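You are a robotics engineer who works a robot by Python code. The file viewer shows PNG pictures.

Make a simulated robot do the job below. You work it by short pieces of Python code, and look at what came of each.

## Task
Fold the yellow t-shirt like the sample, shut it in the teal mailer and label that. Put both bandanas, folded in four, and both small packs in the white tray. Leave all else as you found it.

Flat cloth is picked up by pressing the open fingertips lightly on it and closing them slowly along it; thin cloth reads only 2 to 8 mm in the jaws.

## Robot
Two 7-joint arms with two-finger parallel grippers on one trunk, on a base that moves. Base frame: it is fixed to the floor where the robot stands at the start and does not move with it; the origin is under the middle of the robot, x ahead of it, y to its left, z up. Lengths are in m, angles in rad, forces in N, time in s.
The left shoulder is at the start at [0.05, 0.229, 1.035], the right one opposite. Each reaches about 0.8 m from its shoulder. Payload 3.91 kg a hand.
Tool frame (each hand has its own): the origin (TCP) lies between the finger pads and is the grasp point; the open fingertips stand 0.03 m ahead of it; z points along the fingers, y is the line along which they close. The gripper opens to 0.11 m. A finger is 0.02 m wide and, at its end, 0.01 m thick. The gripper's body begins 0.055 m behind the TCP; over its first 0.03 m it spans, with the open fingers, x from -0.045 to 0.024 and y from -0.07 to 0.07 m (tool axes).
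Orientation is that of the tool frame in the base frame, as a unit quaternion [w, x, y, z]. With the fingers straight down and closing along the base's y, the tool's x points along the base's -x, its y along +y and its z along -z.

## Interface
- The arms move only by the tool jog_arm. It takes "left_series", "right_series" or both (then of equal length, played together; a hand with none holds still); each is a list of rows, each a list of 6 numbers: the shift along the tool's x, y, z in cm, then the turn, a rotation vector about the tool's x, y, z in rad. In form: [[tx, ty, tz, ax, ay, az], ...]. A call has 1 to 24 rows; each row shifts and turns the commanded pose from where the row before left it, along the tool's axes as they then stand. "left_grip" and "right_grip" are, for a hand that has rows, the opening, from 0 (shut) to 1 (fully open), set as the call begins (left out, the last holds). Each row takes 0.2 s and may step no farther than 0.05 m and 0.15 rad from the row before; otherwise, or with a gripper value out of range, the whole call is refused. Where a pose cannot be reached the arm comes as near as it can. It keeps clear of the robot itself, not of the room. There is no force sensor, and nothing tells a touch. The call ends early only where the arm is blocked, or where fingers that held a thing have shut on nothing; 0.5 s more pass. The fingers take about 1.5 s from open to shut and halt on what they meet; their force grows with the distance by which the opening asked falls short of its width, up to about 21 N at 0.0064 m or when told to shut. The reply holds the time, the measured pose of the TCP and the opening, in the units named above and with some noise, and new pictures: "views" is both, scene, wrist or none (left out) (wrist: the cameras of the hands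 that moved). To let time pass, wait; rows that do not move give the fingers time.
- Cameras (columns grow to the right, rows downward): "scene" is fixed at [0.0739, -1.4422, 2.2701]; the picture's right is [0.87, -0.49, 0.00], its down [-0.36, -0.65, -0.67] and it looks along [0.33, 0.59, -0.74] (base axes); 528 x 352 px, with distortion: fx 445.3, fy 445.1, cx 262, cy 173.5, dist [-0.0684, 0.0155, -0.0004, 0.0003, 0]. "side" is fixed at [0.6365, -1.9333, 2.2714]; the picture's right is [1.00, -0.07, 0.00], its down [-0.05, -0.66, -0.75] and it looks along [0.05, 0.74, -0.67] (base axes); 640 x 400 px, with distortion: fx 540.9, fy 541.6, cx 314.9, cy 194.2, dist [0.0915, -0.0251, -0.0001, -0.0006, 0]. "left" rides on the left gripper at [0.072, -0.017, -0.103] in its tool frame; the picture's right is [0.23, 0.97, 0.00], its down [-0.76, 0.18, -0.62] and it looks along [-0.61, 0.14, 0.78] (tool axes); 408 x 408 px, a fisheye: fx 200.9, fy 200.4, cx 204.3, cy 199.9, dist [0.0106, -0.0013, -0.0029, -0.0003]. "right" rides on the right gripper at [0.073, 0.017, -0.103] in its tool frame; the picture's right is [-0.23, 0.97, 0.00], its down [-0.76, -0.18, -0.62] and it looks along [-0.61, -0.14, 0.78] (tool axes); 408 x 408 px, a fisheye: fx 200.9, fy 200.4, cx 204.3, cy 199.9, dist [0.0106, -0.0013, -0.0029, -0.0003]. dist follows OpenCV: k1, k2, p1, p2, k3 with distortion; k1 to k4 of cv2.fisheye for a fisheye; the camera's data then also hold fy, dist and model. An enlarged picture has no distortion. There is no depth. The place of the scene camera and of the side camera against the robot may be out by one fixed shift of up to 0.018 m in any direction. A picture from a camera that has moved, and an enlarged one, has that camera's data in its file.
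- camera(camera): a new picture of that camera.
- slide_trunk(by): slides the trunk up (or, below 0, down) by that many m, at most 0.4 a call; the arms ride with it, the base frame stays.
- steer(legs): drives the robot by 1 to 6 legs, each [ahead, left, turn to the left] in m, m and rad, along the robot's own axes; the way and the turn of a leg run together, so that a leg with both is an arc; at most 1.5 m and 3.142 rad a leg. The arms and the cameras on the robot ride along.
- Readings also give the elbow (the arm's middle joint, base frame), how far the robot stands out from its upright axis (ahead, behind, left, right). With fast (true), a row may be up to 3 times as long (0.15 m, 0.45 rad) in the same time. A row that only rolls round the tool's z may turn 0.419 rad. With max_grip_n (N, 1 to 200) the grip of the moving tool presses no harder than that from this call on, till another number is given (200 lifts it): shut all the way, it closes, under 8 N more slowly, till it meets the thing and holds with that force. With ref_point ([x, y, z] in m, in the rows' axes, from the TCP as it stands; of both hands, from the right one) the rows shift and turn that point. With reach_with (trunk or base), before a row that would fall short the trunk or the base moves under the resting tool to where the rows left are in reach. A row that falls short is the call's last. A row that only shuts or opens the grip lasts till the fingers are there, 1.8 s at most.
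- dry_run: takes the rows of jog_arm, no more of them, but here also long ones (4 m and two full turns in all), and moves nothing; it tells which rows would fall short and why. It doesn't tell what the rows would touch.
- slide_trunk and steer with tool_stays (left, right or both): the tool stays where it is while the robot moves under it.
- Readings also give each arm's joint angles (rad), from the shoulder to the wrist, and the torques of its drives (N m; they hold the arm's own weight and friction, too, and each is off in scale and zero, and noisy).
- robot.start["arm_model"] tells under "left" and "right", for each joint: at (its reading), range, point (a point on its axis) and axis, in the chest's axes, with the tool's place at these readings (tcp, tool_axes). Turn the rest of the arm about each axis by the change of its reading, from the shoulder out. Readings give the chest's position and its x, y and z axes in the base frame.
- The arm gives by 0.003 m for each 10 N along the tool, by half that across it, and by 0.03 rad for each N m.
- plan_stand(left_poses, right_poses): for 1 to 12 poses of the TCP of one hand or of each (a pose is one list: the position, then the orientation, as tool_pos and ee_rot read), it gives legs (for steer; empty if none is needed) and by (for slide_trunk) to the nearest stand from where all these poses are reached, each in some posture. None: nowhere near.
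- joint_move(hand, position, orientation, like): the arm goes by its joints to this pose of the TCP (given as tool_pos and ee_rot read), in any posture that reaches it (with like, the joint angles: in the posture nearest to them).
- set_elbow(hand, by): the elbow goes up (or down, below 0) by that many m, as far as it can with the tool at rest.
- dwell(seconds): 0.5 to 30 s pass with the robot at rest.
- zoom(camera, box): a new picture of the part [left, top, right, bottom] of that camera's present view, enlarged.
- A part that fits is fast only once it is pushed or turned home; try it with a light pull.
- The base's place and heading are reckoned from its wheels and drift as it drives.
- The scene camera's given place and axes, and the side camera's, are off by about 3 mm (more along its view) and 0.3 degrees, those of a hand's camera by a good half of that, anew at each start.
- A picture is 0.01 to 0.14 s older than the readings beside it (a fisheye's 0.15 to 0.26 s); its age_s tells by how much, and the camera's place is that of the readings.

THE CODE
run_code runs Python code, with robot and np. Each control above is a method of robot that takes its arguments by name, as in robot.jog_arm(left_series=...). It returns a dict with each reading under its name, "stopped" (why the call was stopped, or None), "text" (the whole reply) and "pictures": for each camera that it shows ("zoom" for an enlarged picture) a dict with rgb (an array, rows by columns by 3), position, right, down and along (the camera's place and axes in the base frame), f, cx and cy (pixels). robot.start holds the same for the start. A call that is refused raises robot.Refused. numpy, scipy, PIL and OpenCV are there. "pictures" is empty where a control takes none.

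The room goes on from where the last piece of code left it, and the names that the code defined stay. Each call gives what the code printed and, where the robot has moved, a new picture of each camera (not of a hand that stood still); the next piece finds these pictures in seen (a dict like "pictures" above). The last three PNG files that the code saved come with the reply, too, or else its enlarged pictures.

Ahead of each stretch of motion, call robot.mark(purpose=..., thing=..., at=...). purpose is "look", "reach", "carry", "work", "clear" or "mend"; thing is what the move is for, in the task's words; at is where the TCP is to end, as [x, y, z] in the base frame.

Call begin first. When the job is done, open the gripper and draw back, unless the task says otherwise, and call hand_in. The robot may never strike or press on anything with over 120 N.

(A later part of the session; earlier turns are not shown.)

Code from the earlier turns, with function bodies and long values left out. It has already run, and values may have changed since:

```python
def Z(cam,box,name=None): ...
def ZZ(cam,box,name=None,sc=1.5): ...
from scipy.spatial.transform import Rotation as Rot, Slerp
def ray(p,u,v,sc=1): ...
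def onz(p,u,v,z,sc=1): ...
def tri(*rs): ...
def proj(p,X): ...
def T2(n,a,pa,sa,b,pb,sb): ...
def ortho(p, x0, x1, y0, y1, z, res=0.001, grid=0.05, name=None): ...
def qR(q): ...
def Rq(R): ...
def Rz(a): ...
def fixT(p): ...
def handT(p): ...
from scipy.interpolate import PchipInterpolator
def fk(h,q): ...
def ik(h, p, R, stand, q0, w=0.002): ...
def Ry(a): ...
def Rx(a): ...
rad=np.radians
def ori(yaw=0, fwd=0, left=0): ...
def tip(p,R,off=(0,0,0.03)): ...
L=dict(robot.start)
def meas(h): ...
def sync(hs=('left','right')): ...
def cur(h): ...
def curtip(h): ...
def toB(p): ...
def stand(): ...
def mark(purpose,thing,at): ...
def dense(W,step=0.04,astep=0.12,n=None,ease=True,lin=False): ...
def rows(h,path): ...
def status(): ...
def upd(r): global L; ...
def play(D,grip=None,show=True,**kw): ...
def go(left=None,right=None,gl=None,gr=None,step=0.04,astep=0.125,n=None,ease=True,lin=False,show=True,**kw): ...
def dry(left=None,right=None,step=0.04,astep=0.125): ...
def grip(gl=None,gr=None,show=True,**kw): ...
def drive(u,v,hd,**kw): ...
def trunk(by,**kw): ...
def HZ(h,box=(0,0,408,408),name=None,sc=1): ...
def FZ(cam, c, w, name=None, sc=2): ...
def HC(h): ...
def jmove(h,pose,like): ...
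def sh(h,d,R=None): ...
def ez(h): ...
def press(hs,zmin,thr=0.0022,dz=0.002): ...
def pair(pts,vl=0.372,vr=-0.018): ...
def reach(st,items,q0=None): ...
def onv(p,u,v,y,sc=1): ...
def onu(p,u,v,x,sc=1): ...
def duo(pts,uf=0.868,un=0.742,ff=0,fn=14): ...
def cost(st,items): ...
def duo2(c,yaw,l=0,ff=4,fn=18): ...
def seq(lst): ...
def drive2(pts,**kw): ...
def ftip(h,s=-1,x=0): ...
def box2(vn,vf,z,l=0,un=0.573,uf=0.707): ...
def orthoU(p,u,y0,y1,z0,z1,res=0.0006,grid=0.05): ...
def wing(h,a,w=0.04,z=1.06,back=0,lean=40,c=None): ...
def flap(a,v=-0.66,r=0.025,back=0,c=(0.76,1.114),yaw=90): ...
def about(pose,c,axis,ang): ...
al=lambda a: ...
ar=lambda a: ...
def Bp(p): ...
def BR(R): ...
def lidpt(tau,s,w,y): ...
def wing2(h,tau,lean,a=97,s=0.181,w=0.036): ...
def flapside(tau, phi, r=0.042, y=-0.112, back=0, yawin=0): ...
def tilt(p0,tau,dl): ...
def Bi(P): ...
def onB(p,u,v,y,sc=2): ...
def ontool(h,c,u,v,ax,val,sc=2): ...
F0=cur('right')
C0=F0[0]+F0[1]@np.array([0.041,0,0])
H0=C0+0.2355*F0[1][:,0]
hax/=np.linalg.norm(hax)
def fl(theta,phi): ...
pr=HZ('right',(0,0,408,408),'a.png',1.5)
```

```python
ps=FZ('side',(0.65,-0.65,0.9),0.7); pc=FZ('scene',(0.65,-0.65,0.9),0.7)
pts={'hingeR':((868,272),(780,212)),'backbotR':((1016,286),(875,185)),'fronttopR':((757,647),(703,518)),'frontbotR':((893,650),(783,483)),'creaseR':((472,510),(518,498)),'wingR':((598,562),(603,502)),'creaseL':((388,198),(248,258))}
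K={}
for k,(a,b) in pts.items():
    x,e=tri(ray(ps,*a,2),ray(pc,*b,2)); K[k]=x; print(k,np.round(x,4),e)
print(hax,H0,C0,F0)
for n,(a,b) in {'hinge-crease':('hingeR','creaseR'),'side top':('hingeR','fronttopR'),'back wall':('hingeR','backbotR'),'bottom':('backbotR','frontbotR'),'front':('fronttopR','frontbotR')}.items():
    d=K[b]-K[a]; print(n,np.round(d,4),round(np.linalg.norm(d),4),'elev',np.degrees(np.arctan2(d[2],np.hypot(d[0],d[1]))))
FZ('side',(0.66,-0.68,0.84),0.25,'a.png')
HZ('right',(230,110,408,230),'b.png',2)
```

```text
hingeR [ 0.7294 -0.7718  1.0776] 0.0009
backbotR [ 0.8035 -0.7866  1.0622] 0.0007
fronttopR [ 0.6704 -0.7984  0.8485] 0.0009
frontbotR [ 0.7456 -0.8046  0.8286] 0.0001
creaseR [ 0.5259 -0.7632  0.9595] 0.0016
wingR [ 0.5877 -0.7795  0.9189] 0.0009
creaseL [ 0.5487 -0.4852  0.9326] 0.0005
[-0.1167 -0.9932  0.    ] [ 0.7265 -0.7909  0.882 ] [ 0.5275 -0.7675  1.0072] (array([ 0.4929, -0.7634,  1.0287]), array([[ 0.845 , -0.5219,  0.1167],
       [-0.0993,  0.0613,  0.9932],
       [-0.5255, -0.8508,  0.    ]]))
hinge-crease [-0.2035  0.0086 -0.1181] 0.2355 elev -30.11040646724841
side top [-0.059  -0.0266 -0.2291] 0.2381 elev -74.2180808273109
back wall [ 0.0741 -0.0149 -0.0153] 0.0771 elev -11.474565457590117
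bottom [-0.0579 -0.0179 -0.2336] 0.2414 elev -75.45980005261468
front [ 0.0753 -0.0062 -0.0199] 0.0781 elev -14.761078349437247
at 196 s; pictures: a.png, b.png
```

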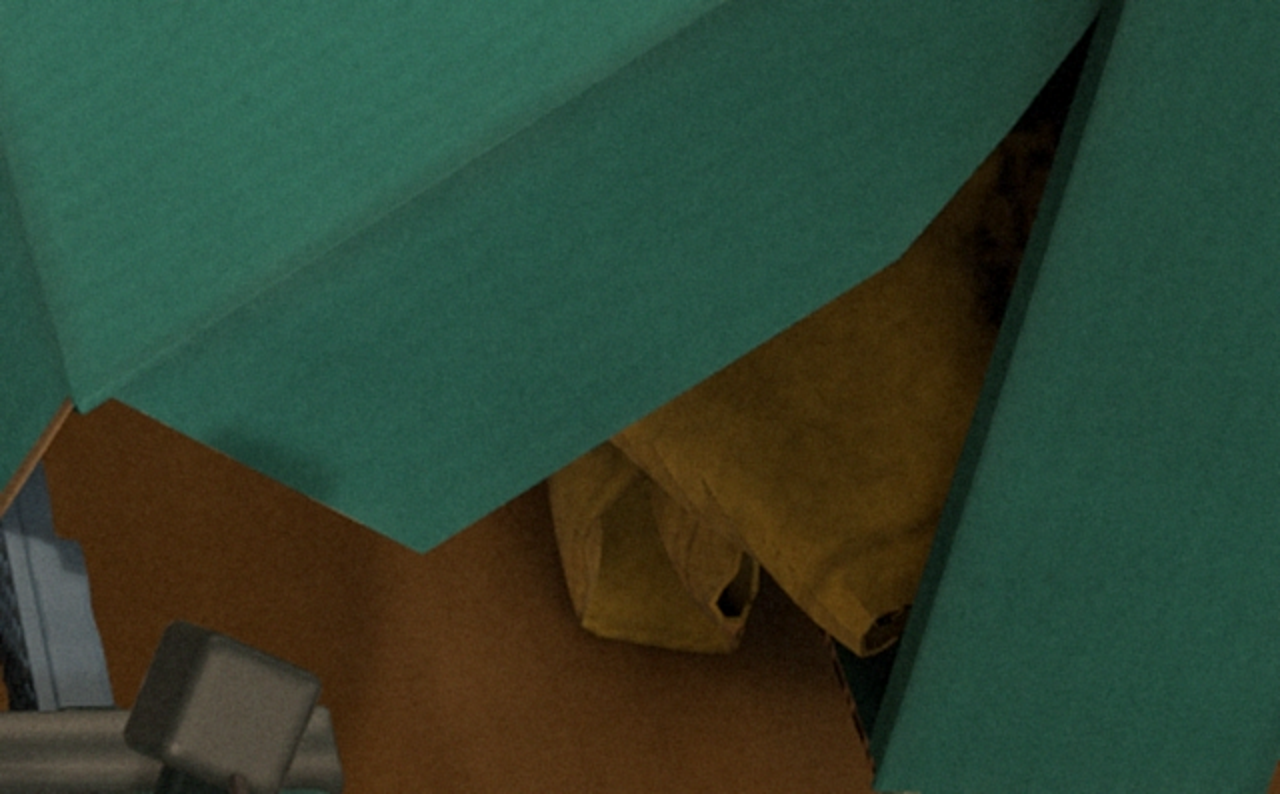

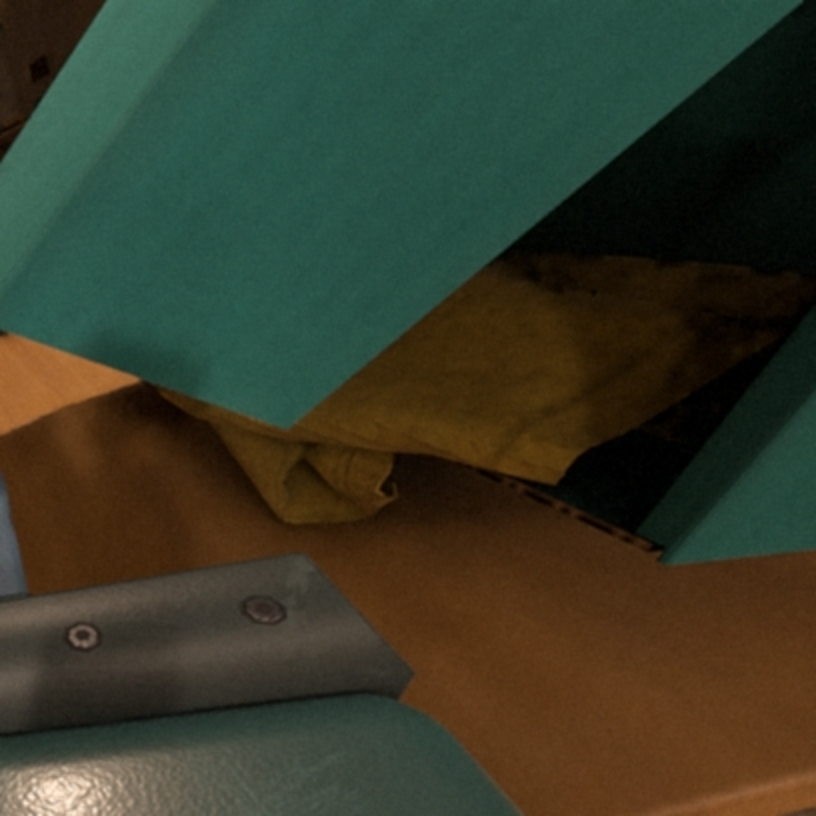

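```python
def simdown(path,k,th0,W,mu,kh=None,frest=10,verbose=False):
    # planar: u right, z up. path: list of (uc,zc,psi). returns the history
    kh=kh or k
    Ls=np.hypot(.241,.078); a0=np.arctan2(.078,.241); uf=0.755; out=[]
    def st(uf,uc,zc,psi):
        F=np.array([uf,0.801]); C=np.array([uc,zc]); d=np.linalg.norm(C-F)
        if d>=Ls+.236-1e-4: return None
        g=np.arccos(np.clip((d*d+Ls*Ls-.236**2)/(2*d*Ls),-1,1)); ang=np.arctan2(C[1]-F[1],C[0]-F[0])-g
        H=F+Ls*np.array([np.cos(ang),np.sin(ang)]); al=ang-a0; lam=np.arctan2(C[1]-H[1],H[0]-C[0]); th=lam+al
        b=lam-rad(psi)-rad(frest)
        Mf=np.clip(k*b,-0.27,0.27)
        Mh=np.clip(kh*(th-rad(th0)),-.4,.4)
        G=F+np.array([[np.cos(al),-np.sin(al)],[np.sin(al),np.cos(al)]])@np.array([0.09,0.025])
        Wl=0.35; Gl=(H+C)/2
        # unknown Fx,N at foot; ccw moments (u right, z up): box about H, all about C
        cr=lambda r,f:r[0]*f[1]-r[1]*f[0]
        A=np.array([[-(F-H)[1],(F-H)[0]],[-(F-C)[1],(F-C)[0]]])
        bb=-np.array([cr(G-H,[0,-W])-Mh, cr(G-C,[0,-W])+cr(Gl-C,[0,-Wl])+Mf])
        Fx,N=np.linalg.solve(A,bb); return Fx,N,al,th,lam,H
    P=np.array(path,float); t=np.linspace(0,len(P)-1,60)
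    for ti in t:
        uc,zc,psi=[np.interp(ti,np.arange(len(P)),P[:,j]) for j in range(3)]
        u0=uf
        for it in range(400):
            s=st(uf,uc,zc,psi)
            if s is None: break
            Fx,N,al,th,lam,H=s
            if al<=0 or abs(Fx)<=mu*max(N,0): break
            uf-=0.001*np.sign(Fx)
        if s is None: break
        bb=np.array([uf,0.801])+.241*np.array([np.cos(al),np.sin(al)])
        # clearance of the bottom plane to label corner (0.845,0.879)
        rel=np.array([0.845-uf,0.078]); al_=max(al,0); along=rel@[np.cos(al_),np.sin(al_)]; nn=rel@[np.sin(al_),-np.cos(al_)]
        cl=nn if along<.241 else np.hypot(along-.241,max(nn,0))
        out.append((ti,uf,np.degrees(al),np.degrees(th),N,u0-uf,cl))
        if al<=0: break
    return np.array(out)
import itertools
paths={'reverse':[(0.526,0.96,-82),(0.522,0.975,-45),(0.525,0.99,-18),(0.527,1.0,10),(0.5275,1.007,32)],
 'high':[(0.526,0.96,-82),(0.54,1.04,-45),(0.555,1.10,-10),(0.57,1.12,20),(0.60,1.10,45),(0.64,1.08,55)],
 'high2':[(0.526,0.96,-82),(0.52,1.05,-55),(0.52,1.11,-25),(0.53,1.12,10),(0.56,1.10,35),(0.62,1.07,50)],
 'fwd':[(0.526,0.96,-82),(0.57,1.02,-40),(0.59,1.07,0),(0.57,1.09,30),(0.57,1.08,45),(0.62,1.07,50)],
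 'fwd2':[(0.526,0.96,-82),(0.59,1.0,-35),(0.62,1.05,10),(0.58,1.07,40),(0.55,1.05,50),(0.58,1.04,45)]}
for n,p in paths.items():
    print(n)
    for k,th0,W,mu in itertools.product((0.4,),(45,65),(1.3,2.2),(0.4,0.8)):
        o=simdown(p,k,th0,W,mu)
        print('  ',(k,th0,W,mu),'end t %.1f foot %.3f alpha %.0f theta %.0f | maxjump %.3f minclear %.3f maxN %.1f'%(o[-1,0],o[-1,1],o[-1,2],o[-1,3],np.abs(o[1:,5]).max(),o[:,6].min(),o[:,4].max()),' first',np.round(o[0,1:5],2))
```

```text
reverse
   (0.4, 45, 1.3, 0.4) end t 4.0 foot 0.734 alpha 66 theta 55 | maxjump 0.001 minclear 0.071 maxN 2.5  first [ 0.74 70.85 47.31  0.18]
   (0.4, 45, 1.3, 0.8) end t 4.0 foot 0.740 alpha 68 theta 56 | maxjump 0.001 minclear 0.068 maxN 2.4  first [ 0.74 72.22 48.66  0.16]
   (0.4, 45, 2.2, 0.4) end t 4.0 foot 0.755 alpha 71 theta 60 | maxjump 0.000 minclear 0.060 maxN 3.2  first [ 0.76 74.9  51.43  1.02]
   (0.4, 45, 2.2, 0.8) end t 4.0 foot 0.755 alpha 71 theta 60 | maxjump 0.000 minclear 0.060 maxN 3.2  first [ 0.76 74.9  51.43  1.02]
   (0.4, 65, 1.3, 0.4) end t 4.0 foot 0.775 alpha 76 theta 64 | maxjump 0.000 minclear 0.049 maxN 2.7  first [ 0.78 79.28 56.25  0.44]
   (0.4, 65, 1.3, 0.8) end t 4.0 foot 0.755 alpha 71 theta 60 | maxjump 0.000 minclear 0.060 maxN 2.8  first [ 0.76 74.9  51.43  0.52]
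   (0.4, 65, 2.2, 0.4) end t 4.0 foot 0.755 alpha 71 theta 60 | maxjump 0.000 minclear 0.060 maxN 3.7  first [ 0.76 74.9  51.43  1.42]
   (0.4, 65, 2.2, 0.8) end t 4.0 foot 0.755 alpha 71 theta 60 | maxjump 0.000 minclear 0.060 maxN 3.7  first [ 0.76 74.9  51.43  1.42]
high
   (0.4, 45, 1.3, 0.4) end t 4.8 foot 0.504 alpha -1 theta 61 | maxjump 0.009 minclear 0.058 maxN 0.4  first [ 0.74 70.85 47.31  0.18]
   (0.4, 45, 1.3, 0.8) end t 5.0 foot 0.538 alpha 2 theta 57 | maxjump 0.040 minclear 0.032 maxN 1.0  first [ 0.74 72.22 48.66  0.16]
   (0.4, 45, 2.2, 0.4) end t 4.9 foot 0.513 alpha -0 theta 60 | maxjump 0.010 minclear 0.058 maxN 1.2  first [ 0.76 74.9  51.43  1.02]
   (0.4, 45, 2.2, 0.8) end t 5.0 foot 0.741 alpha 42 theta 57 | maxjump 0.005 minclear 0.011 maxN 2.9  first [ 0.76 74.9  51.43  1.02]
   (0.4, 65, 1.3, 0.4) end t 5.0 foot 0.748 alpha 43 theta 57 | maxjump 0.004 minclear 0.010 maxN 2.7  first [ 0.78 79.28 56.25  0.44]
   (0.4, 65, 1.3, 0.8) end t 5.0 foot 0.755 alpha 45 theta 58 | maxjump 0.000 minclear 0.009 maxN 2.7  first [ 0.76 74.9  51.43  0.52]
   (0.4, 65, 2.2, 0.4) end t 5.0 foot 0.755 alpha 45 theta 58 | maxjump 0.000 minclear 0.009 maxN 3.5  first [ 0.76 74.9  51.43  1.42]
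   (0.4, 65, 2.2, 0.8) end t 5.0 foot 0.755 alpha 45 theta 58 | maxjump 0.000 minclear 0.009 maxN 3.5  first [ 0.76 74.9  51.43  1.42]
high2
   (0.4, 45, 1.3, 0.4) end t 4.8 foot 0.493 alpha -1 theta 57 | maxjump 0.008 minclear 0.076 maxN 0.5  first [ 0.74 70.85 47.31  0.18]
   (0.4, 45, 1.3, 0.8) end t 5.0 foot 0.541 alpha 4 theta 52 | maxjump 0.010 minclear 0.054 maxN 1.0  first [ 0.74 72.22 48.66  0.16]
   (0.4, 45, 2.2, 0.4) end t 4.9 foot 0.503 alpha -1 theta 56 | maxjump 0.009 minclear 0.064 maxN 1.2  first [ 0.76 74.9  51.43  1.02]
   (0.4, 45, 2.2, 0.8) end t 5.0 foot 0.654 alpha 26 theta 49 | maxjump 0.008 minclear 0.013 maxN 2.7  first [ 0.76 74.9  51.43  1.02]
   (0.4, 65, 1.3, 0.4) end t 5.0 foot 0.517 alpha -0 theta 54 | maxjump 0.166 minclear 0.026 maxN 2.7  first [ 0.78 79.28 56.25  0.44]
   (0.4, 65, 1.3, 0.8) end t 5.0 foot 0.695 alpha 35 theta 52 | maxjump 0.006 minclear 0.023 maxN 2.8  first [ 0.76 74.9  51.43  0.52]
   (0.4, 65, 2.2, 0.4) end t 5.0 foot 0.719 alpha 41 theta 54 | maxjump 0.006 minclear 0.024 maxN 3.7  first [ 0.76 74.9  51.43  1.42]
   (0.4, 65, 2.2, 0.8) end t 5.0 foot 0.749 alpha 48 theta 57 | maxjump 0.005 minclear 0.019 maxN 3.6  first [ 0.76 74.9  51.43  1.42]
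fwd
   (0.4, 45, 1.3, 0.4) end t 4.2 foot 0.467 alpha -0 theta 57 | maxjump 0.019 minclear 0.029 maxN 1.0  first [ 0.74 70.85 47.31  0.18]
   (0.4, 45, 1.3, 0.8) end t 5.0 foot 0.743 alpha 46 theta 56 | maxjump 0.000 minclear 0.020 maxN 2.1  first [ 0.74 72.22 48.66  0.16]
   (0.4, 45, 2.2, 0.4) end t 5.0 foot 0.744 alpha 47 theta 56 | maxjump 0.008 minclear 0.020 maxN 3.0  first [ 0.76 74.9  51.43  1.02]
   (0.4, 45, 2.2, 0.8) end t 5.0 foot 0.755 alpha 49 theta 58 | maxjump 0.000 minclear 0.017 maxN 3.0  first [ 0.76 74.9  51.43  1.02]
   (0.4, 65, 1.3, 0.4) end t 5.0 foot 0.779 alpha 55 theta 61 | maxjump 0.001 minclear 0.009 maxN 2.7  first [ 0.78 79.28 56.25  0.44]
   (0.4, 65, 1.3, 0.8) end t 5.0 foot 0.755 alpha 49 theta 58 | maxjump 0.000 minclear 0.017 maxN 2.8  first [ 0.76 74.9  51.43  0.52]
   (0.4, 65, 2.2, 0.4) end t 5.0 foot 0.755 alpha 49 theta 58 | maxjump 0.000 minclear 0.017 maxN 3.6  first [ 0.76 74.9  51.43  1.42]
   (0.4, 65, 2.2, 0.8) end t 5.0 foot 0.755 alpha 49 theta 58 | maxjump 0.000 minclear 0.017 maxN 3.6  first [ 0.76 74.9  51.43  1.42]
fwd2
   (0.4, 45, 1.3, 0.4) end t 3.2 foot 0.476 alpha -0 theta 52 | maxjump 0.150 minclear 0.020 maxN 1.8  first [ 0.74 70.85 47.31  0.18]
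   (0.4, 45, 1.3, 0.8) end t 5.0 foot 0.743 alpha 55 theta 54 | maxjump 0.000 minclear 0.020 maxN 2.4  first [ 0.74 72.22 48.66  0.16]
   (0.4, 45, 2.2, 0.4) end t 5.0 foot 0.755 alpha 58 theta 56 | maxjump 0.000 minclear 0.017 maxN 3.2  first [ 0.76 74.9  51.43  1.02]
   (0.4, 45, 2.2, 0.8) end t 5.0 foot 0.755 alpha 58 theta 56 | maxjump 0.000 minclear 0.017 maxN 3.2  first [ 0.76 74.9  51.43  1.02]
   (0.4, 65, 1.3, 0.4) end t 5.0 foot 0.786 alpha 65 theta 62 | maxjump 0.004 minclear 0.006 maxN 2.7  first [ 0.78 79.28 56.25  0.44]
   (0.4, 65, 1.3, 0.8) end t 5.0 foot 0.755 alpha 58 theta 56 | maxjump 0.000 minclear 0.017 maxN 2.9  first [ 0.76 74.9  51.43  0.52]
   (0.4, 65, 2.2, 0.4) end t 5.0 foot 0.755 alpha 58 theta 56 | maxjump 0.000 minclear 0.017 maxN 3.8  first [ 0.76 74.9  51.43  1.42]
   (0.4, 65, 2.2, 0.8) end t 5.0 foot 0.755 alpha 58 theta 56 | maxjump 0.000 minclear 0.017 maxN 3.8  first [ 0.76 74.9  51.43  1.42]
at 196 s; pictures: none, as the robot has not moved
```

```python
def simv(path,par,nt=2400):
    k,kh,th0,W,mu,Mp,ylag=[np.array(x,float) for x in zip(*par)]; n=len(k); th0=rad(th0).copy(); ylag=rad(ylag)
    lam=np.full(n,rad(-26.)); al=np.full(n,rad(75.)); P=np.array(path,float); f=PchipInterpolator(np.arange(len(P)),P); anc=None; H_=[]
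    for it in range(-300,nt+400):
        ti=np.clip(it/nt,0,1)*(len(P)-1); uc,zc,psi=f(ti)
        Hx=uc+.236*np.cos(lam); Hz=zc-.236*np.sin(lam); c,s=np.cos(al),np.sin(al)
        def pt(a,b): return Hx+a*c-b*s,Hz+a*s+b*c
        Fx_,Fz_=pt(-.241,-.078); Bx,Bz=pt(0,-.078); Gx,Gz=pt(-.151,-.053)
        N=np.maximum(0,0.801-Fz_)*600; NB=np.maximum(0,0.801-Bz)*600
        if anc is None: anc=Fx_.copy()
        fr=np.clip((anc-Fx_)*300,-mu*N,mu*N); anc=Fx_+fr/300
        th=lam+al; th0=np.clip(th0,th-ylag,th+ylag); Mh=kh*(th-th0)
        Mf=np.clip(k*(lam-rad(psi)-rad(5)),-Mp,Mp)
        Qa=(Fx_-Hx)*N-(Fz_-Hz)*fr+(Bx-Hx)*NB-(Gx-Hx)*W-Mh
        Ql=-(.236*np.cos(lam)*(N+NB-W-0.175)+.236*np.sin(lam)*fr)-Mf-Mh
        al+=np.clip(Qa*0.014,-.01,.01); lam+=np.clip(Ql*0.014,-.01,.01)
        if it>=0 and it%(nt//(2*(len(P)-1)))==0: H_.append(np.stack([np.full(n,ti),Fx_,Fz_,np.degrees(al),np.degrees(th),N,Bx,Bz]))
    return np.array(H_)
par=[(0.4,kh,th0,W,mu,0.3,yl) for kh in (0.25,0.45) for th0 in (45,62) for W in (1.2,2.2) for mu in (0.4,0.8) for yl in (45,)]
pth=[(0.526,0.96,-82),(0.505,1.04,-68),(0.485,1.11,-45),(0.475,1.16,-10),(0.53,1.15,25),(0.59,1.115,48),(0.63,1.083,58)]
Hh=simv(pth,par)
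np.set_printoptions(linewidth=200,suppress=True)
for j,p in enumerate(par):
    print(p[1:5],'foot',np.round(Hh[:13:2,1,j],2),'z',np.round(Hh[:13:2,2,j],2),'al',np.round(Hh[:13:2,3,j]).astype(int),'th',np.round(Hh[:13:2,4,j]).astype(int))
eb=np.array([0.9932,-0.1167,0])
def fp(uc,zc,psi,dv=0):
    p,R=about(F0,C0,hax,32-psi); return (p+eb*(uc-C0[0])+np.array([0,dv,zc-C0[2]]),R)
print(cur('right')[0],fp(0.508,0.9666,-82)[0])
dry(right=[fp(*p) for p in pth[1:]])
```

```text
(0.25, 45, 1.2, 0.4) foot [0.73 0.72 0.69 0.62 0.59 0.58 0.54] z [0.82 0.89 0.9  0.86 0.8  0.8  0.8 ] al [73 73 66 54 39 22  5] th [43 46 56 68 75 62 57]
(0.25, 45, 1.2, 0.8) foot [0.73 0.72 0.69 0.62 0.59 0.59 0.58] z [0.82 0.89 0.9  0.86 0.8  0.8  0.8 ] al [73 73 66 54 39 24 12] th [43 46 56 68 75 62 54]
(0.25, 45, 2.2, 0.4) foot [0.75 0.72 0.65 0.57 0.57 0.57 0.55] z [0.8 0.8 0.8 0.8 0.8 0.8 0.8] al [74 68 57 48 36 20  6] th [51 65 73 81 74 63 56]
(0.25, 45, 2.2, 0.8) foot [0.75 0.74 0.66 0.57 0.57 0.57 0.57] z [0.8 0.8 0.8 0.8 0.8 0.8 0.8] al [74 72 60 48 37 21  9] th [51 69 75 81 74 63 55]
(0.25, 62, 1.2, 0.4) foot [0.77 0.75 0.72 0.65 0.62 0.62 0.59] z [0.8  0.85 0.88 0.84 0.8  0.8  0.8 ] al [77 76 71 61 47 31 13] th [54 60 67 79 78 63 54]
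(0.25, 62, 1.2, 0.8) foot [0.76 0.75 0.72 0.65 0.62 0.62 0.62] z [0.8  0.85 0.88 0.84 0.8  0.8  0.8 ] al [77 76 71 61 47 31 19] th [54 60 67 79 78 63 53]
(0.25, 62, 2.2, 0.4) foot [0.76 0.76 0.69 0.62 0.62 0.62 0.6 ] z [0.8 0.8 0.8 0.8 0.8 0.8 0.8] al [75 75 68 58 46 30 15] th [52 72 82 87 78 63 54]
(0.25, 62, 2.2, 0.8) foot [0.76 0.76 0.71 0.63 0.63 0.63 0.63] z [0.8 0.8 0.8 0.8 0.8 0.8 0.8] al [75 75 71 61 49 33 21] th [52 72 85 89 79 64 54]
(0.45, 45, 1.2, 0.4) foot [0.74 0.72 0.68 0.61 0.56 0.54 0.53] z [0.82 0.89 0.91 0.88 0.82 0.8  0.8 ] al [73 73 64 49 32 16  3] th [44 46 53 61 67 63 58]
(0.45, 45, 1.2, 0.8) foot [0.74 0.72 0.68 0.61 0.56 0.54 0.54] z [0.82 0.89 0.91 0.88 0.82 0.8  0.8 ] al [73 73 64 49 32 17  5] th [44 46 53 61 67 63 56]
(0.45, 45, 2.2, 0.4) foot [0.75 0.7  0.61 0.55 0.53 0.53 0.53] z [0.8  0.8  0.8  0.83 0.8  0.8  0.8 ] al [74 62 48 40 30 15  4] th [51 60 67 70 73 64 58]
(0.45, 45, 2.2, 0.8) foot [0.75 0.71 0.61 0.55 0.53 0.53 0.53] z [0.8  0.8  0.8  0.83 0.8  0.8  0.8 ] al [74 65 49 40 30 15  4] th [51 62 67 70 73 64 58]
(0.45, 62, 1.2, 0.4) foot [0.78 0.75 0.71 0.64 0.6  0.6  0.57] z [0.8  0.85 0.88 0.85 0.8  0.8  0.8 ] al [79 76 71 58 42 26 10] th [56 61 66 74 76 63 55]
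(0.45, 62, 1.2, 0.8) foot [0.77 0.75 0.71 0.64 0.6  0.6  0.6 ] z [0.8  0.85 0.88 0.85 0.8  0.8  0.8 ] al [78 76 71 58 42 26 14] th [54 61 66 74 76 63 54]
(0.45, 62, 2.2, 0.4) foot [0.76 0.75 0.67 0.58 0.57 0.57 0.56] z [0.8 0.8 0.8 0.8 0.8 0.8 0.8] al [76 74 61 49 37 22  8] th [53 71 76 81 75 63 56]
(0.45, 62, 2.2, 0.8) foot [0.76 0.76 0.68 0.58 0.58 0.58 0.58] z [0.8 0.8 0.8 0.8 0.8 0.8 0.8] al [75 76 63 50 38 22 10] th [53 72 78 82 75 63 55]
[ 0.502  -0.7645  0.926 ] [ 0.5027 -0.7646  0.926 ]
rows 21 right hand would fall short: row 7, 8, 9, 10, 19, 20, 21 (row 7: joint 3, 5 at its end (1 is at the shoulder); short by 0.02 m and 0.122 rad; another posture of the arm reaches the last pose; with reach_with the robot looks for a place from which the rows are in reach)
at 196 s; pictures: scene, side
```

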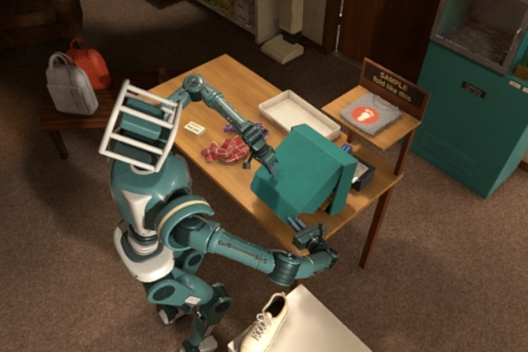

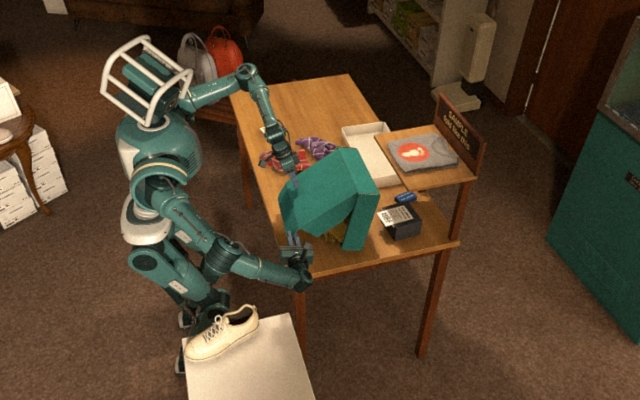

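```python
def trace(h,poses,st,q0=None,nint=4,pr=True):
    q=np.array(L[h+'_joint angles'] if q0 is None else q0,float); A=[cur(h)]+list(poses) if q0 is None else [poses[0]]+list(poses); worst=0
    for i in range(len(A)-1):
        S=Slerp([0,1],Rot.from_matrix([A[i][1],A[i+1][1]]))
        for t in np.linspace(0,1,nint+1)[1:]:
            q,e,pts=ik(h,A[i][0]*(1-t)+A[i+1][0]*t,S(t).as_matrix(),st,q); worst=max(worst,e)
        if pr: print('   ',(A[i+1][0]+0.03*A[i+1][1][:,2]).round(3),q.round(2),'%.4f'%e,'elb',pts[3].round(2))
    return worst,q
pth=[(0.505,1.02,-60),(0.485,1.08,-35),(0.475,1.13,-5),(0.51,1.14,25),(0.57,1.115,48),(0.62,1.083,58)]
s0=stand()
for cz in (1.175,1.27):
    print(cz); trace('right',[fp(*p) for p in pth],np.r_[s0[:3],cz])
Hh=simv([(0.526,0.96,-82)]+pth,par)
for j,p in enumerate(par):
    print(p[1:5],'foot',np.round(Hh[:13:2,1,j],2),'z',np.round(Hh[:13:2,2,j],2),'al',np.round(Hh[:13:2,3,j]).astype(int),'th',np.round(Hh[:13:2,4,j]).astype(int))
```

```text
1.175
    [ 0.488 -0.733  0.984] [ 1.64  1.08 -2.33  1.48 -2.82 -1.33  1.38] 0.0000 elb [ 0.23 -0.98  1.17]
    [ 0.456 -0.729  1.056] [ 1.99  1.21 -2.53  1.71 -2.82 -1.28  1.91] 0.0087 elb [ 0.18 -0.99  1.21]
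    [ 0.438 -0.727  1.126] [ 2.18  1.29 -2.53  1.8  -2.82 -1.28  2.61] 0.0247 elb [ 0.16 -0.99  1.22]
    [ 0.477 -0.731  1.157] [ 2.17  1.16 -2.53  1.7  -2.7  -1.32  2.96] 0.0419 elb [ 0.19 -0.98  1.24]
    [ 0.546 -0.739  1.145] [ 1.99  0.98 -2.53  1.57 -2.41 -1.31  2.96] 0.0918 elb [ 0.24 -0.96  1.23]
    [ 0.601 -0.746  1.118] [ 1.9   0.89 -2.53  1.48 -2.25 -1.25  2.96] 0.1146 elb [ 0.27 -0.95  1.23]
1.27
    [ 0.488 -0.733  0.984] [ 1.3   0.94 -2.2   1.23 -2.81 -1.42  1.23] 0.0000 elb [ 0.26 -0.96  1.21]
    [ 0.456 -0.729  1.056] [ 1.64  1.12 -2.42  1.56 -2.82 -1.31  1.71] 0.0000 elb [ 0.22 -0.98  1.27]
    [ 0.438 -0.727  1.126] [ 1.91  1.23 -2.53  1.73 -2.82 -1.28  2.35] 0.0129 elb [ 0.18 -0.99  1.29]
    [ 0.477 -0.731  1.157] [ 2.    1.16 -2.53  1.65 -2.8  -1.3   2.96] 0.0045 elb [ 0.2  -0.99  1.31]
    [ 0.546 -0.739  1.145] [ 1.8   0.92 -2.53  1.42 -2.49 -1.39  2.96] 0.0611 elb [ 0.27 -0.96  1.3 ]
    [ 0.601 -0.746  1.118] [ 1.69  0.81 -2.53  1.29 -2.32 -1.37  2.96] 0.0911 elb [ 0.3  -0.94  1.28]
(0.25, 45, 1.2, 0.4) foot [0.73 0.72 0.68 0.6  0.57 0.56 0.53] z [0.82 0.86 0.84 0.82 0.8  0.8  0.8 ] al [73 71 62 50 38 23  5] th [43 49 60 69 71 62 57]
(0.25, 45, 1.2, 0.8) foot [0.73 0.72 0.68 0.6  0.58 0.57 0.57] z [0.82 0.86 0.84 0.82 0.8  0.8  0.8 ] al [73 71 62 50 40 25 12] th [43 49 60 69 72 62 54]
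(0.25, 45, 2.2, 0.4) foot [0.75 0.73 0.68 0.61 0.61 0.61 0.57] z [0.8 0.8 0.8 0.8 0.8 0.8 0.8] al [74 71 62 54 47 32 12] th [51 63 70 76 75 64 54]
(0.25, 45, 2.2, 0.8) foot [0.75 0.75 0.7  0.65 0.65 0.65 0.65] z [0.8 0.8 0.8 0.8 0.8 0.8 0.8] al [74 75 68 62 56 41 27] th [51 67 74 82 80 66 54]
(0.25, 62, 1.2, 0.4) foot [0.77 0.75 0.7  0.63 0.63 0.63 0.61] z [0.8  0.83 0.82 0.8  0.8  0.8  0.8 ] al [77 76 68 58 51 36 18] th [54 61 71 79 77 64 53]
(0.25, 62, 1.2, 0.8) foot [0.76 0.75 0.7  0.64 0.64 0.64 0.64] z [0.8  0.83 0.82 0.8  0.8  0.8  0.8 ] al [77 76 68 59 52 38 24] th [54 61 71 79 78 65 53]
(0.25, 62, 2.2, 0.4) foot [0.76 0.76 0.73 0.68 0.68 0.68 0.68] z [0.8 0.8 0.8 0.8 0.8 0.8 0.8] al [75 76 74 68 61 46 32] th [52 68 80 87 84 69 55]
(0.25, 62, 2.2, 0.8) foot [0.76 0.76 0.75 0.71 0.71 0.71 0.71] z [0.8 0.8 0.8 0.8 0.8 0.8 0.8] al [75 76 78 75 68 53 40] th [52 68 85 94 91 73 58]
(0.45, 45, 1.2, 0.4) foot [0.74 0.72 0.66 0.59 0.53 0.52 0.52] z [0.82 0.86 0.85 0.84 0.81 0.8  0.8 ] al [73 71 59 45 30 16  2] th [44 48 55 62 66 63 58]
(0.45, 45, 1.2, 0.8) foot [0.74 0.72 0.66 0.59 0.53 0.52 0.52] z [0.82 0.86 0.85 0.84 0.81 0.8  0.8 ] al [73 71 59 45 30 16  3] th [44 48 55 62 66 63 58]
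(0.45, 45, 2.2, 0.4) foot [0.75 0.71 0.64 0.56 0.53 0.53 0.53] z [0.8 0.8 0.8 0.8 0.8 0.8 0.8] al [74 66 54 42 32 18  4] th [51 58 63 70 70 63 57]
(0.45, 45, 2.2, 0.8) foot [0.75 0.72 0.65 0.57 0.56 0.56 0.56] z [0.8 0.8 0.8 0.8 0.8 0.8 0.8] al [74 69 56 44 37 22  9] th [51 61 65 71 71 63 55]
(0.45, 62, 1.2, 0.4) foot [0.78 0.75 0.7  0.62 0.59 0.59 0.58] z [0.8  0.83 0.82 0.81 0.8  0.8  0.8 ] al [79 76 67 54 44 29 12] th [56 62 68 75 73 63 54]
(0.45, 62, 1.2, 0.8) foot [0.77 0.75 0.7  0.62 0.6  0.6  0.6 ] z [0.8  0.83 0.82 0.81 0.8  0.8  0.8 ] al [78 76 67 54 45 30 16] th [54 62 68 75 74 63 53]
(0.45, 62, 2.2, 0.4) foot [0.76 0.76 0.7  0.63 0.63 0.63 0.62] z [0.8 0.8 0.8 0.8 0.8 0.8 0.8] al [76 76 68 58 50 36 21] th [53 68 75 79 77 65 54]
(0.45, 62, 2.2, 0.8) foot [0.76 0.76 0.72 0.66 0.66 0.66 0.66] z [0.8 0.8 0.8 0.8 0.8 0.8 0.8] al [75 76 71 63 57 42 28] th [53 68 78 83 81 67 55]
at 196 s; pictures: none, as the robot has not moved
```

```python
def fpy(uc,zc,psi,yaw=0,dv=0):
    p=fp(uc,zc,psi,dv); c=C0+eb*(uc-C0[0])+np.array([0,dv,0]); return about(p,c,(0,0,1),yaw)
pth=[(0.50,1.03,-64),(0.48,1.09,-42),(0.465,1.14,-15),(0.49,1.14,12),(0.55,1.11,32),(0.60,1.07,42)]
import time
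t0=time.time()
for st in [(0.099,-0.455,-0.1555,1.28),(0.03,-0.455,-0.1555,1.28),(0.099,-0.40,-0.1555,1.28),(0.099,-0.455,0.1,1.28),(0.099,-0.455,-0.4,1.28),(0.03,-0.40,0.1,1.28),(0.16,-0.40,0.1,1.28)]:
    for yw in (0,7,-10):
        w,q=trace('right',[fpy(*p,yaw=yw*min(1,(i+1)/3)) for i,p in enumerate(pth)],np.array(st),nint=2,pr=False); print(st,yw,'%.4f'%w,q.round(2))
print(time.time()-t0)
```

```text
(0.099, -0.455, -0.1555, 1.28) 0 0.0324 [ 1.65  0.78 -2.53  1.16 -2.48 -1.5   2.96]
(0.099, -0.455, -0.1555, 1.28) 7 0.0401 [ 1.61  0.72 -2.53  1.03 -2.53 -1.64  2.96]
(0.099, -0.455, -0.1555, 1.28) -10 0.0188 [ 1.7   0.86 -2.53  1.32 -2.41 -1.3   2.96]
(0.03, -0.455, -0.1555, 1.28) 0 0.0533 [ 1.58  0.63 -2.53  0.93 -2.34 -1.51  2.96]
(0.03, -0.455, -0.1555, 1.28) 7 0.0645 [ 1.55  0.59 -2.53  0.82 -2.4  -1.63  2.96]
(0.03, -0.455, -0.1555, 1.28) -10 0.0356 [ 1.63  0.68 -2.53  1.07 -2.26 -1.34  2.96]
(0.099, -0.4, -0.1555, 1.28) 0 0.0434 [ 1.6   0.8  -2.53  0.99 -2.5  -1.64  2.96]
(0.099, -0.4, -0.1555, 1.28) 7 0.0502 [ 1.56  0.74 -2.53  0.85 -2.55 -1.78  2.96]
(0.099, -0.4, -0.1555, 1.28) -10 0.0314 [ 1.65  0.89 -2.53  1.16 -2.43 -1.44  2.96]
(0.099, -0.455, 0.1, 1.28) 0 0.0404 [-1.11  2.19  0.    1.37 -2.33 -1.6   2.9 ]
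(0.099, -0.455, 0.1, 1.28) 7 0.0614 [ 1.66  1.12 -2.53  1.19 -2.66 -1.64  2.96]
(0.099, -0.455, 0.1, 1.28) -10 0.0007 [-1.05  1.99  0.14  1.5  -2.42 -1.34  2.94]
(0.099, -0.455, -0.4, 1.28) 0 0.0494 [ 1.6   0.42 -2.53  0.98 -2.37 -1.51  2.96]
(0.099, -0.455, -0.4, 1.28) 7 0.0604 [ 1.57  0.37 -2.53  0.87 -2.43 -1.63  2.96]
(0.099, -0.455, -0.4, 1.28) -10 0.0318 [ 1.64  0.47 -2.53  1.12 -2.28 -1.35  2.96]
(0.03, -0.4, 0.1, 1.28) 0 0.0487 [ 1.55  1.02 -2.53  0.88 -2.46 -1.7   2.96]
(0.03, -0.4, 0.1, 1.28) 7 0.0553 [ 1.51  0.96 -2.53  0.75 -2.5  -1.83  2.96]
(0.03, -0.4, 0.1, 1.28) -10 0.0294 [-1.11  2.23 -0.07  1.23 -2.12 -1.54  2.96]
(0.16, -0.4, 0.1, 1.28) 0 0.0226 [-1.02  2.12 -0.24  1.38 -2.38 -1.76  2.8 ]
(0.16, -0.4, 0.1, 1.28) 7 0.0486 [-1.11  2.15 -0.16  1.27 -2.45 -1.86  2.82]
(0.16, -0.4, 0.1, 1.28) -10 0.0007 [-0.87  2.07 -0.34  1.52 -2.3  -1.6   2.76]
5.40526008605957
at 196 s; pictures: none, as the robot has not moved
```

```python
mark('mend','teal mailer',(0.48,-0.73,1.07))
trunk(0.10,tool_stays='right'); status()
OL=ori(-50,8,-12)
Lp=[tip((0.56,-0.42,1.08),ori(-30,10,-14)),tip((0.55,-0.37,1.03),OL)]
Rp=[fpy(0.503,1.01,-68),fpy(0.485,1.08,-45,-2)]
r=dry(left=Lp,right=Rp)
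if 'short' not in r['text']:
    go(left=Lp,right=Rp,step=0.03,astep=0.08)
    FZ('side',(0.65,-0.65,0.95),0.8,'a.png'); HZ('left',(0,0,408,408),'b.png',1.5)
```

```text
L tip [ 0.5674 -0.5701  1.0795] err mm [0. 0. 0.] ang 0.000 open 0.0149 q [ 1.85  0.25 -1.86  1.7   1.52 -1.07  1.6 ] tq [14.56, 1.87, 9.0, -1.17, -0.18, 0.18, 0.07]
R tip [ 0.5059 -0.7348  0.9241] err mm [0. 0. 0.] ang 0.000 open 0.0105 q [ 1.08  0.74 -2.1   0.83 -2.79 -1.57  0.84] tq [12.07, 2.02, 2.95, 0.09, 1.03, -1.2, -0.34]
stand [ 0.0991 -0.4554 -0.1555  1.2749] clock 198.4
rows 8 every row is in reach
L tip [ 0.5502 -0.3696  1.0301] err mm [0.  0.4 0. ] ang 0.007 open 0.0149 q [ 1.83  0.85 -1.98  2.05  1.52 -1.07  0.49] tq [12.07, -1.24, 8.64, -0.04, 0.03, 0.04, 0.04]
R tip [ 0.4602 -0.7289  1.0517] err mm [-1.2 -0.4  0.8] ang 0.002 open 0.0096 q [ 1.52  1.14 -2.28  1.54 -2.86 -1.28  1.56] tq [9.96, -0.17, 4.7, 1.36, 0.82, -1.28, -0.26]
stand [ 0.0991 -0.4554 -0.1555  1.2748] clock 201.4
at 201 s; pictures: scene, right, left, side, a.png, b.png
```

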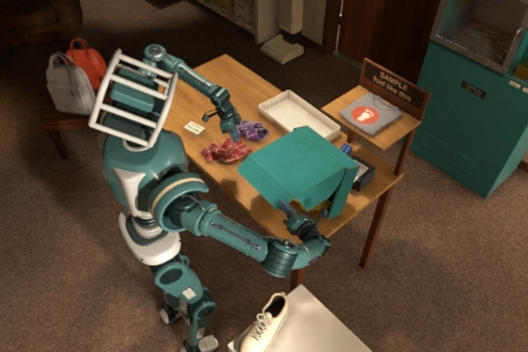

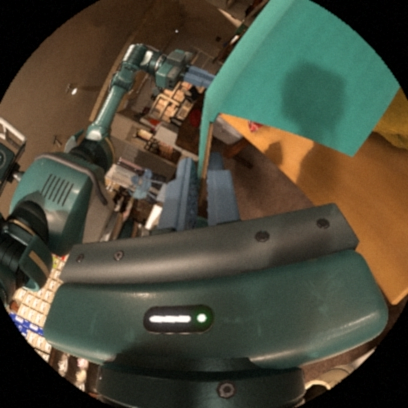

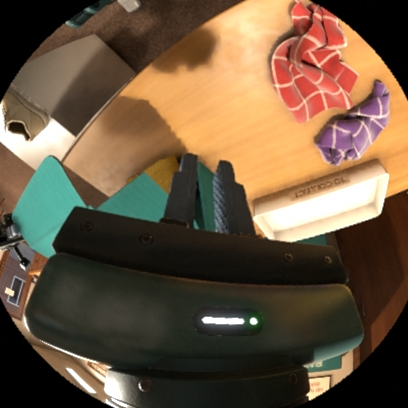

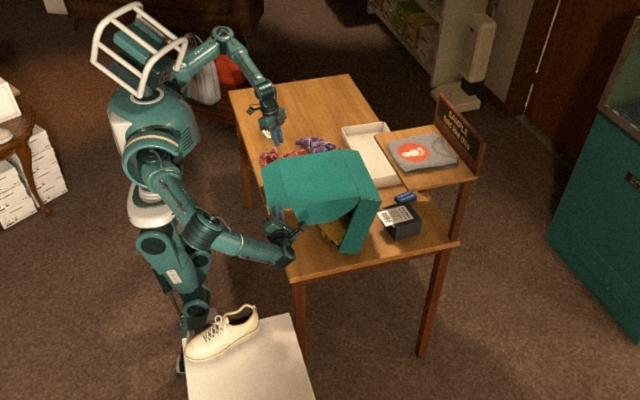

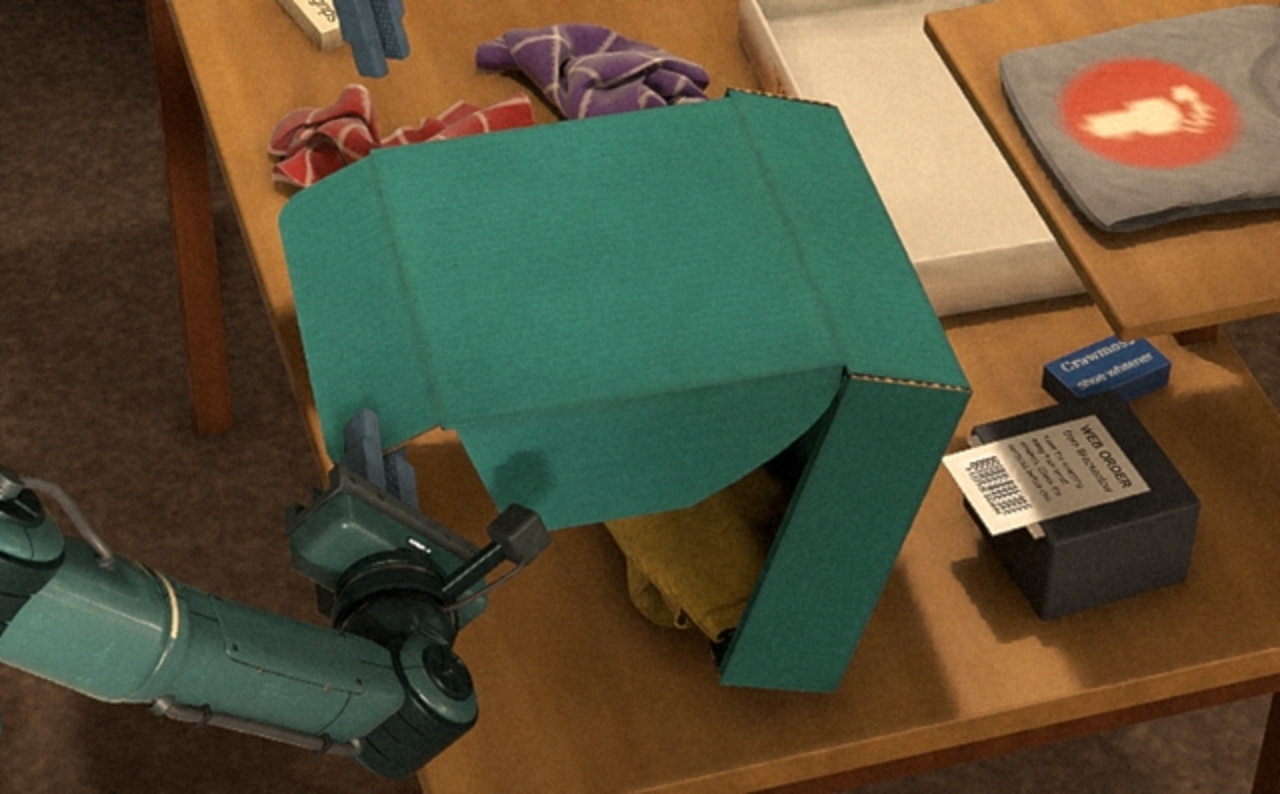

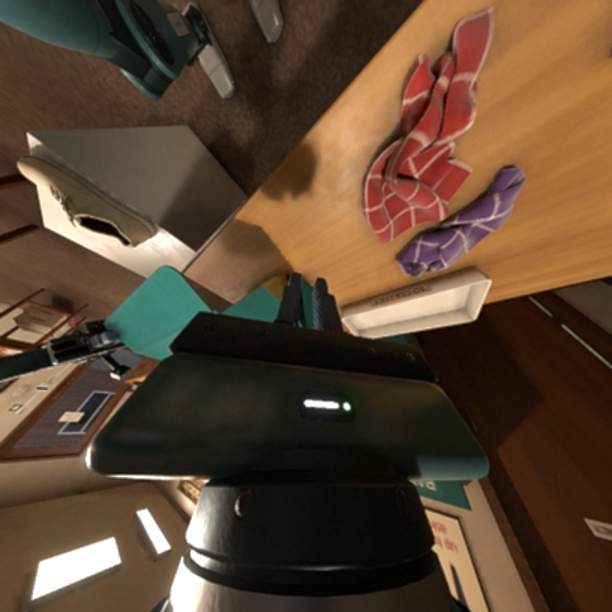

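```python
ps=FZ('side',(0.65,-0.65,0.95),0.8); pc=FZ('scene',(0.65,-0.65,0.95),0.8,'a.png')
HZ('right',(204,0,408,204),'b.png',2)
```

```text
at 201 s; pictures: a.png, b.png
```

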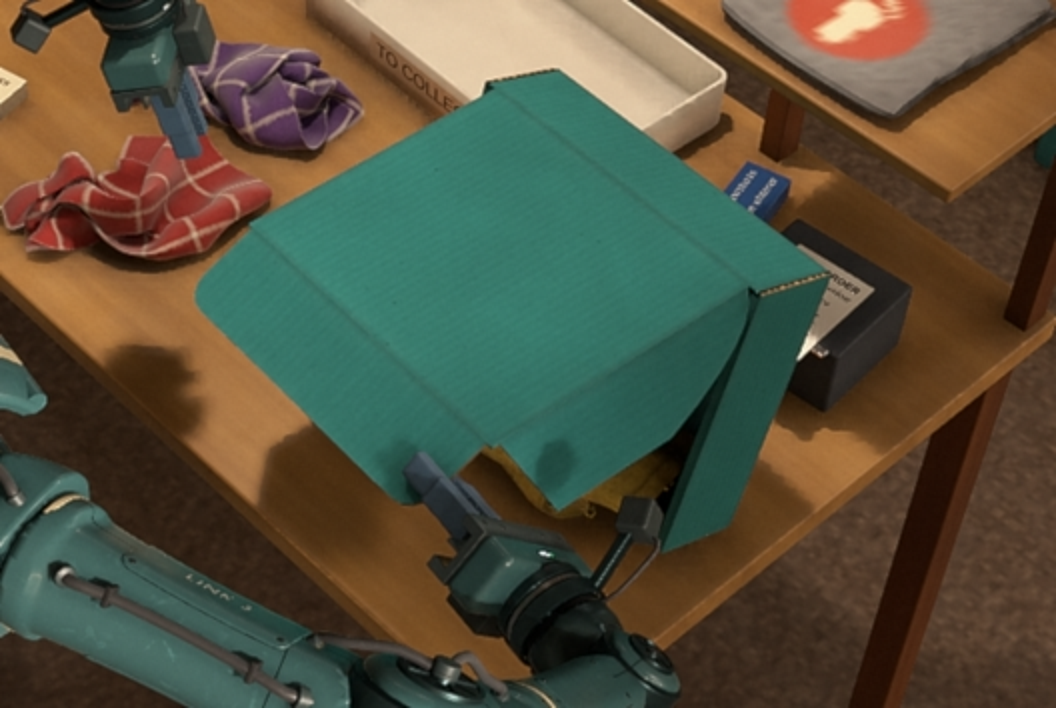

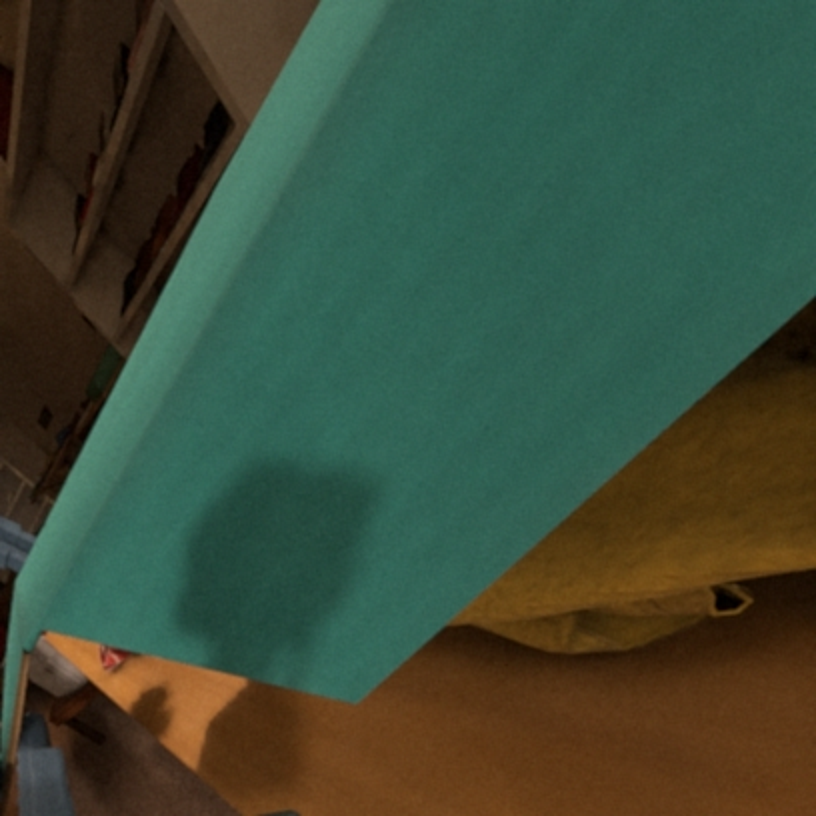

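```python
def tris(pts,ps,pc,sa=2,sb=2):
    K={}
    for k,(a,b) in pts.items():
        x,e=tri(ray(ps,*a,sa),ray(pc,*b,sb)); K[k]=x; print(k,np.round(x,4),e)
    return K
K=tris({'hingeR':((845,368),(750,290)),'backbotR':((970,392),(830,273)),'fronttopR':((721,684),(663,552)),'frontbotR':((835,692),(730,528)),'creaseR':((443,428),(485,446)),'wingR':((514,532),(558,511)),'creaseL':((370,151),(250,222)),'hingeL':((727,90),(487,83)),'backbotL':((838,106),(557,69))},ps,pc)
def fr(K):
    e2=K['creaseL']-K['creaseR']; e2/=np.linalg.norm(e2); e1=K['creaseR']-K['hingeR']; e1-=e2*(e1@e2); e1/=np.linalg.norm(e1); return e1,e2,np.cross(e1,e2)
e1,e2,e3=fr(K); print(e1,e2,e3)
for k in K: d=K[k]-K['hingeR']; print(k,np.round([d@e1,d@e2,d@e3],4))
# flap right edge point in side view
o,d=ray(ps,385,455,2); t=((K['creaseR']+0.002*e2-o)@e2)/(d@e2); x=o+t*d-K['creaseR']; print('flap',x@e1,x@e3,np.degrees(np.arctan2(x@e3,x@e1)))
```

```text
hingeR [ 0.7323 -0.781   1.068 ] 0.0006
backbotR [ 0.8058 -0.7968  1.0455] 0.0015
fronttopR [ 0.658  -0.8001  0.8416] 0.0013
frontbotR [ 0.7305 -0.8075  0.818 ] 0.0
creaseR [ 0.4996 -0.7527  1.0559] 0.0005
wingR [ 0.5276 -0.7995  1.0078] 0.0006
creaseL [ 0.5204 -0.4814  1.0491] 0.0013
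hingeL [ 0.7567 -0.4889  1.0526] 0.0006
backbotL [ 0.8331 -0.493   1.0259] 0.0002
[-0.9959  0.0751 -0.0505] [ 0.0765  0.9968 -0.0252] [ 0.0484 -0.0289 -0.9984]
hingeR [0. 0. 0.]
backbotR [-0.0732 -0.0096  0.0265]
fronttopR [ 0.0841 -0.019   0.223 ]
frontbotR [ 0.0124 -0.0203  0.2503]
creaseR [ 0.2345  0.0106 -0.    ]
wingR [ 0.2055 -0.0326  0.0508]
creaseL [ 0.2345  0.2828 -0.    ]
hingeL [-0.0016  0.2933  0.0081]
backbotL [-0.0766  0.2957  0.0386]
flap 0.03502436802211874 0.014896701205967559 23.04120961514089
at 201 s; pictures: none, as the robot has not moved
```

```python
Rp=[fpy(0.47,1.135,-32,-3),fpy(0.465,1.19,-12,-5)]
r=dry(right=Rp)
if 'short' not in r['text']:
    go(right=Rp,step=0.025,astep=0.07)
    ps=FZ('side',(0.65,-0.65,0.95),0.8,'a.png'); pc=FZ('scene',(0.65,-0.65,0.95),0.8,'b.png')
else:
    trace('right',Rp,stand())
```

```text
rows 6 right hand would fall short: row 3, 4, 5 (row 3: joint 3, 5 at its end (1 is at the shoulder); short by 0.008 m and 0.035 rad; another posture of the arm reaches the last pose; with reach_with the robot looks for a place from which the rows are in reach)
    [ 0.441 -0.725  1.113] [ 1.88  1.24 -2.53  1.75 -2.82 -1.22  1.84] 0.0072 elb [ 0.18 -0.99  1.29]
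    [ 0.432 -0.723  1.181] [ 2.06  1.35 -2.53  1.87 -2.82 -1.17  2.34] 0.0251 elb [ 0.14 -1.    1.3 ]
at 201 s; pictures: scene, side
```

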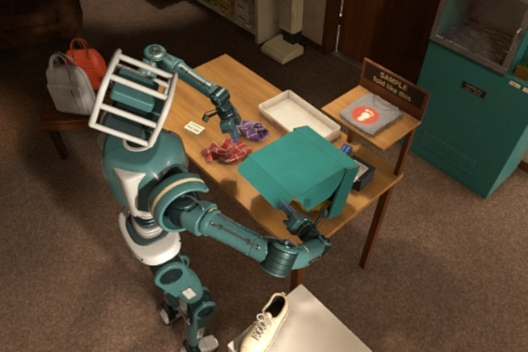

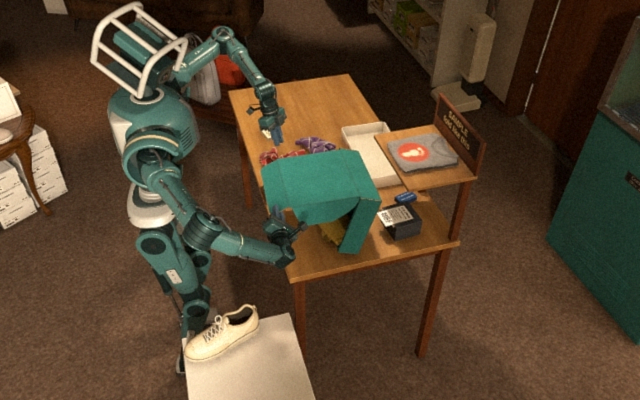

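```python
def fpt(uc,zc,psi,yaw=0,tilt=0,dv=0):
    p=fp(uc,zc,psi,dv); c=C0+eb*(uc-C0[0])+np.array([0,dv,zc-C0[2]]); return about(about(p,c,eb,tilt),c,(0,0,1),yaw)
for tilt in (-5,0,5):
  for yw in (-8,-2,4):
    for dv in (0,0.04):
        Rp=[fpt(0.47,1.135,-32,yw*0.7,tilt*0.7,dv*0.5),fpt(0.465,1.19,-12,yw,tilt,dv)]
        w,q=trace('right',Rp,stand(),nint=2,pr=False); print(tilt,yw,dv,'%.4f'%w,q.round(2))
```

```text
-5 -8 0 0.0391 [ 2.07  1.35 -2.53  1.9  -2.82 -1.08  2.34]
-5 -8 0.04 0.0283 [ 2.1   1.34 -2.53  2.03 -2.82 -0.91  2.33]
-5 -2 0 0.0398 [ 2.05  1.28 -2.53  1.81 -2.82 -1.22  2.35]
-5 -2 0.04 0.0301 [ 2.08  1.26 -2.53  1.94 -2.82 -1.06  2.34]
-5 4 0 0.0400 [ 2.03  1.21 -2.53  1.73 -2.82 -1.35  2.36]
-5 4 0.04 0.0313 [ 2.06  1.19 -2.53  1.86 -2.82 -1.19  2.34]
0 -8 0 0.0248 [ 2.07  1.38 -2.53  1.91 -2.82 -1.1   2.34]
0 -8 0.04 0.0144 [ 2.09  1.37 -2.53  2.04 -2.82 -0.94  2.32]
0 -2 0 0.0253 [ 2.05  1.31 -2.53  1.83 -2.82 -1.23  2.35]
0 -2 0.04 0.0159 [ 2.07  1.29 -2.53  1.95 -2.82 -1.08  2.33]
0 4 0 0.0255 [ 2.03  1.24 -2.53  1.75 -2.82 -1.36  2.35]
0 4 0.04 0.0170 [ 2.06  1.22 -2.53  1.87 -2.82 -1.21  2.34]
5 -8 0 0.0105 [ 2.07  1.42 -2.53  1.92 -2.82 -1.12  2.33]
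5 -8 0.04 0.0004 [ 2.09  1.4  -2.53  2.04 -2.82 -0.97  2.32]
5 -2 0 0.0109 [ 2.05  1.34 -2.53  1.84 -2.82 -1.25  2.34]
5 -2 0.04 0.0018 [ 2.07  1.33 -2.53  1.97 -2.82 -1.1   2.33]
5 4 0 0.0109 [ 2.03  1.26 -2.53  1.77 -2.82 -1.37  2.35]
5 4 0.04 0.0027 [ 2.05  1.25 -2.53  1.89 -2.82 -1.23  2.33]
at 201 s; pictures: none, as the robot has not moved
```

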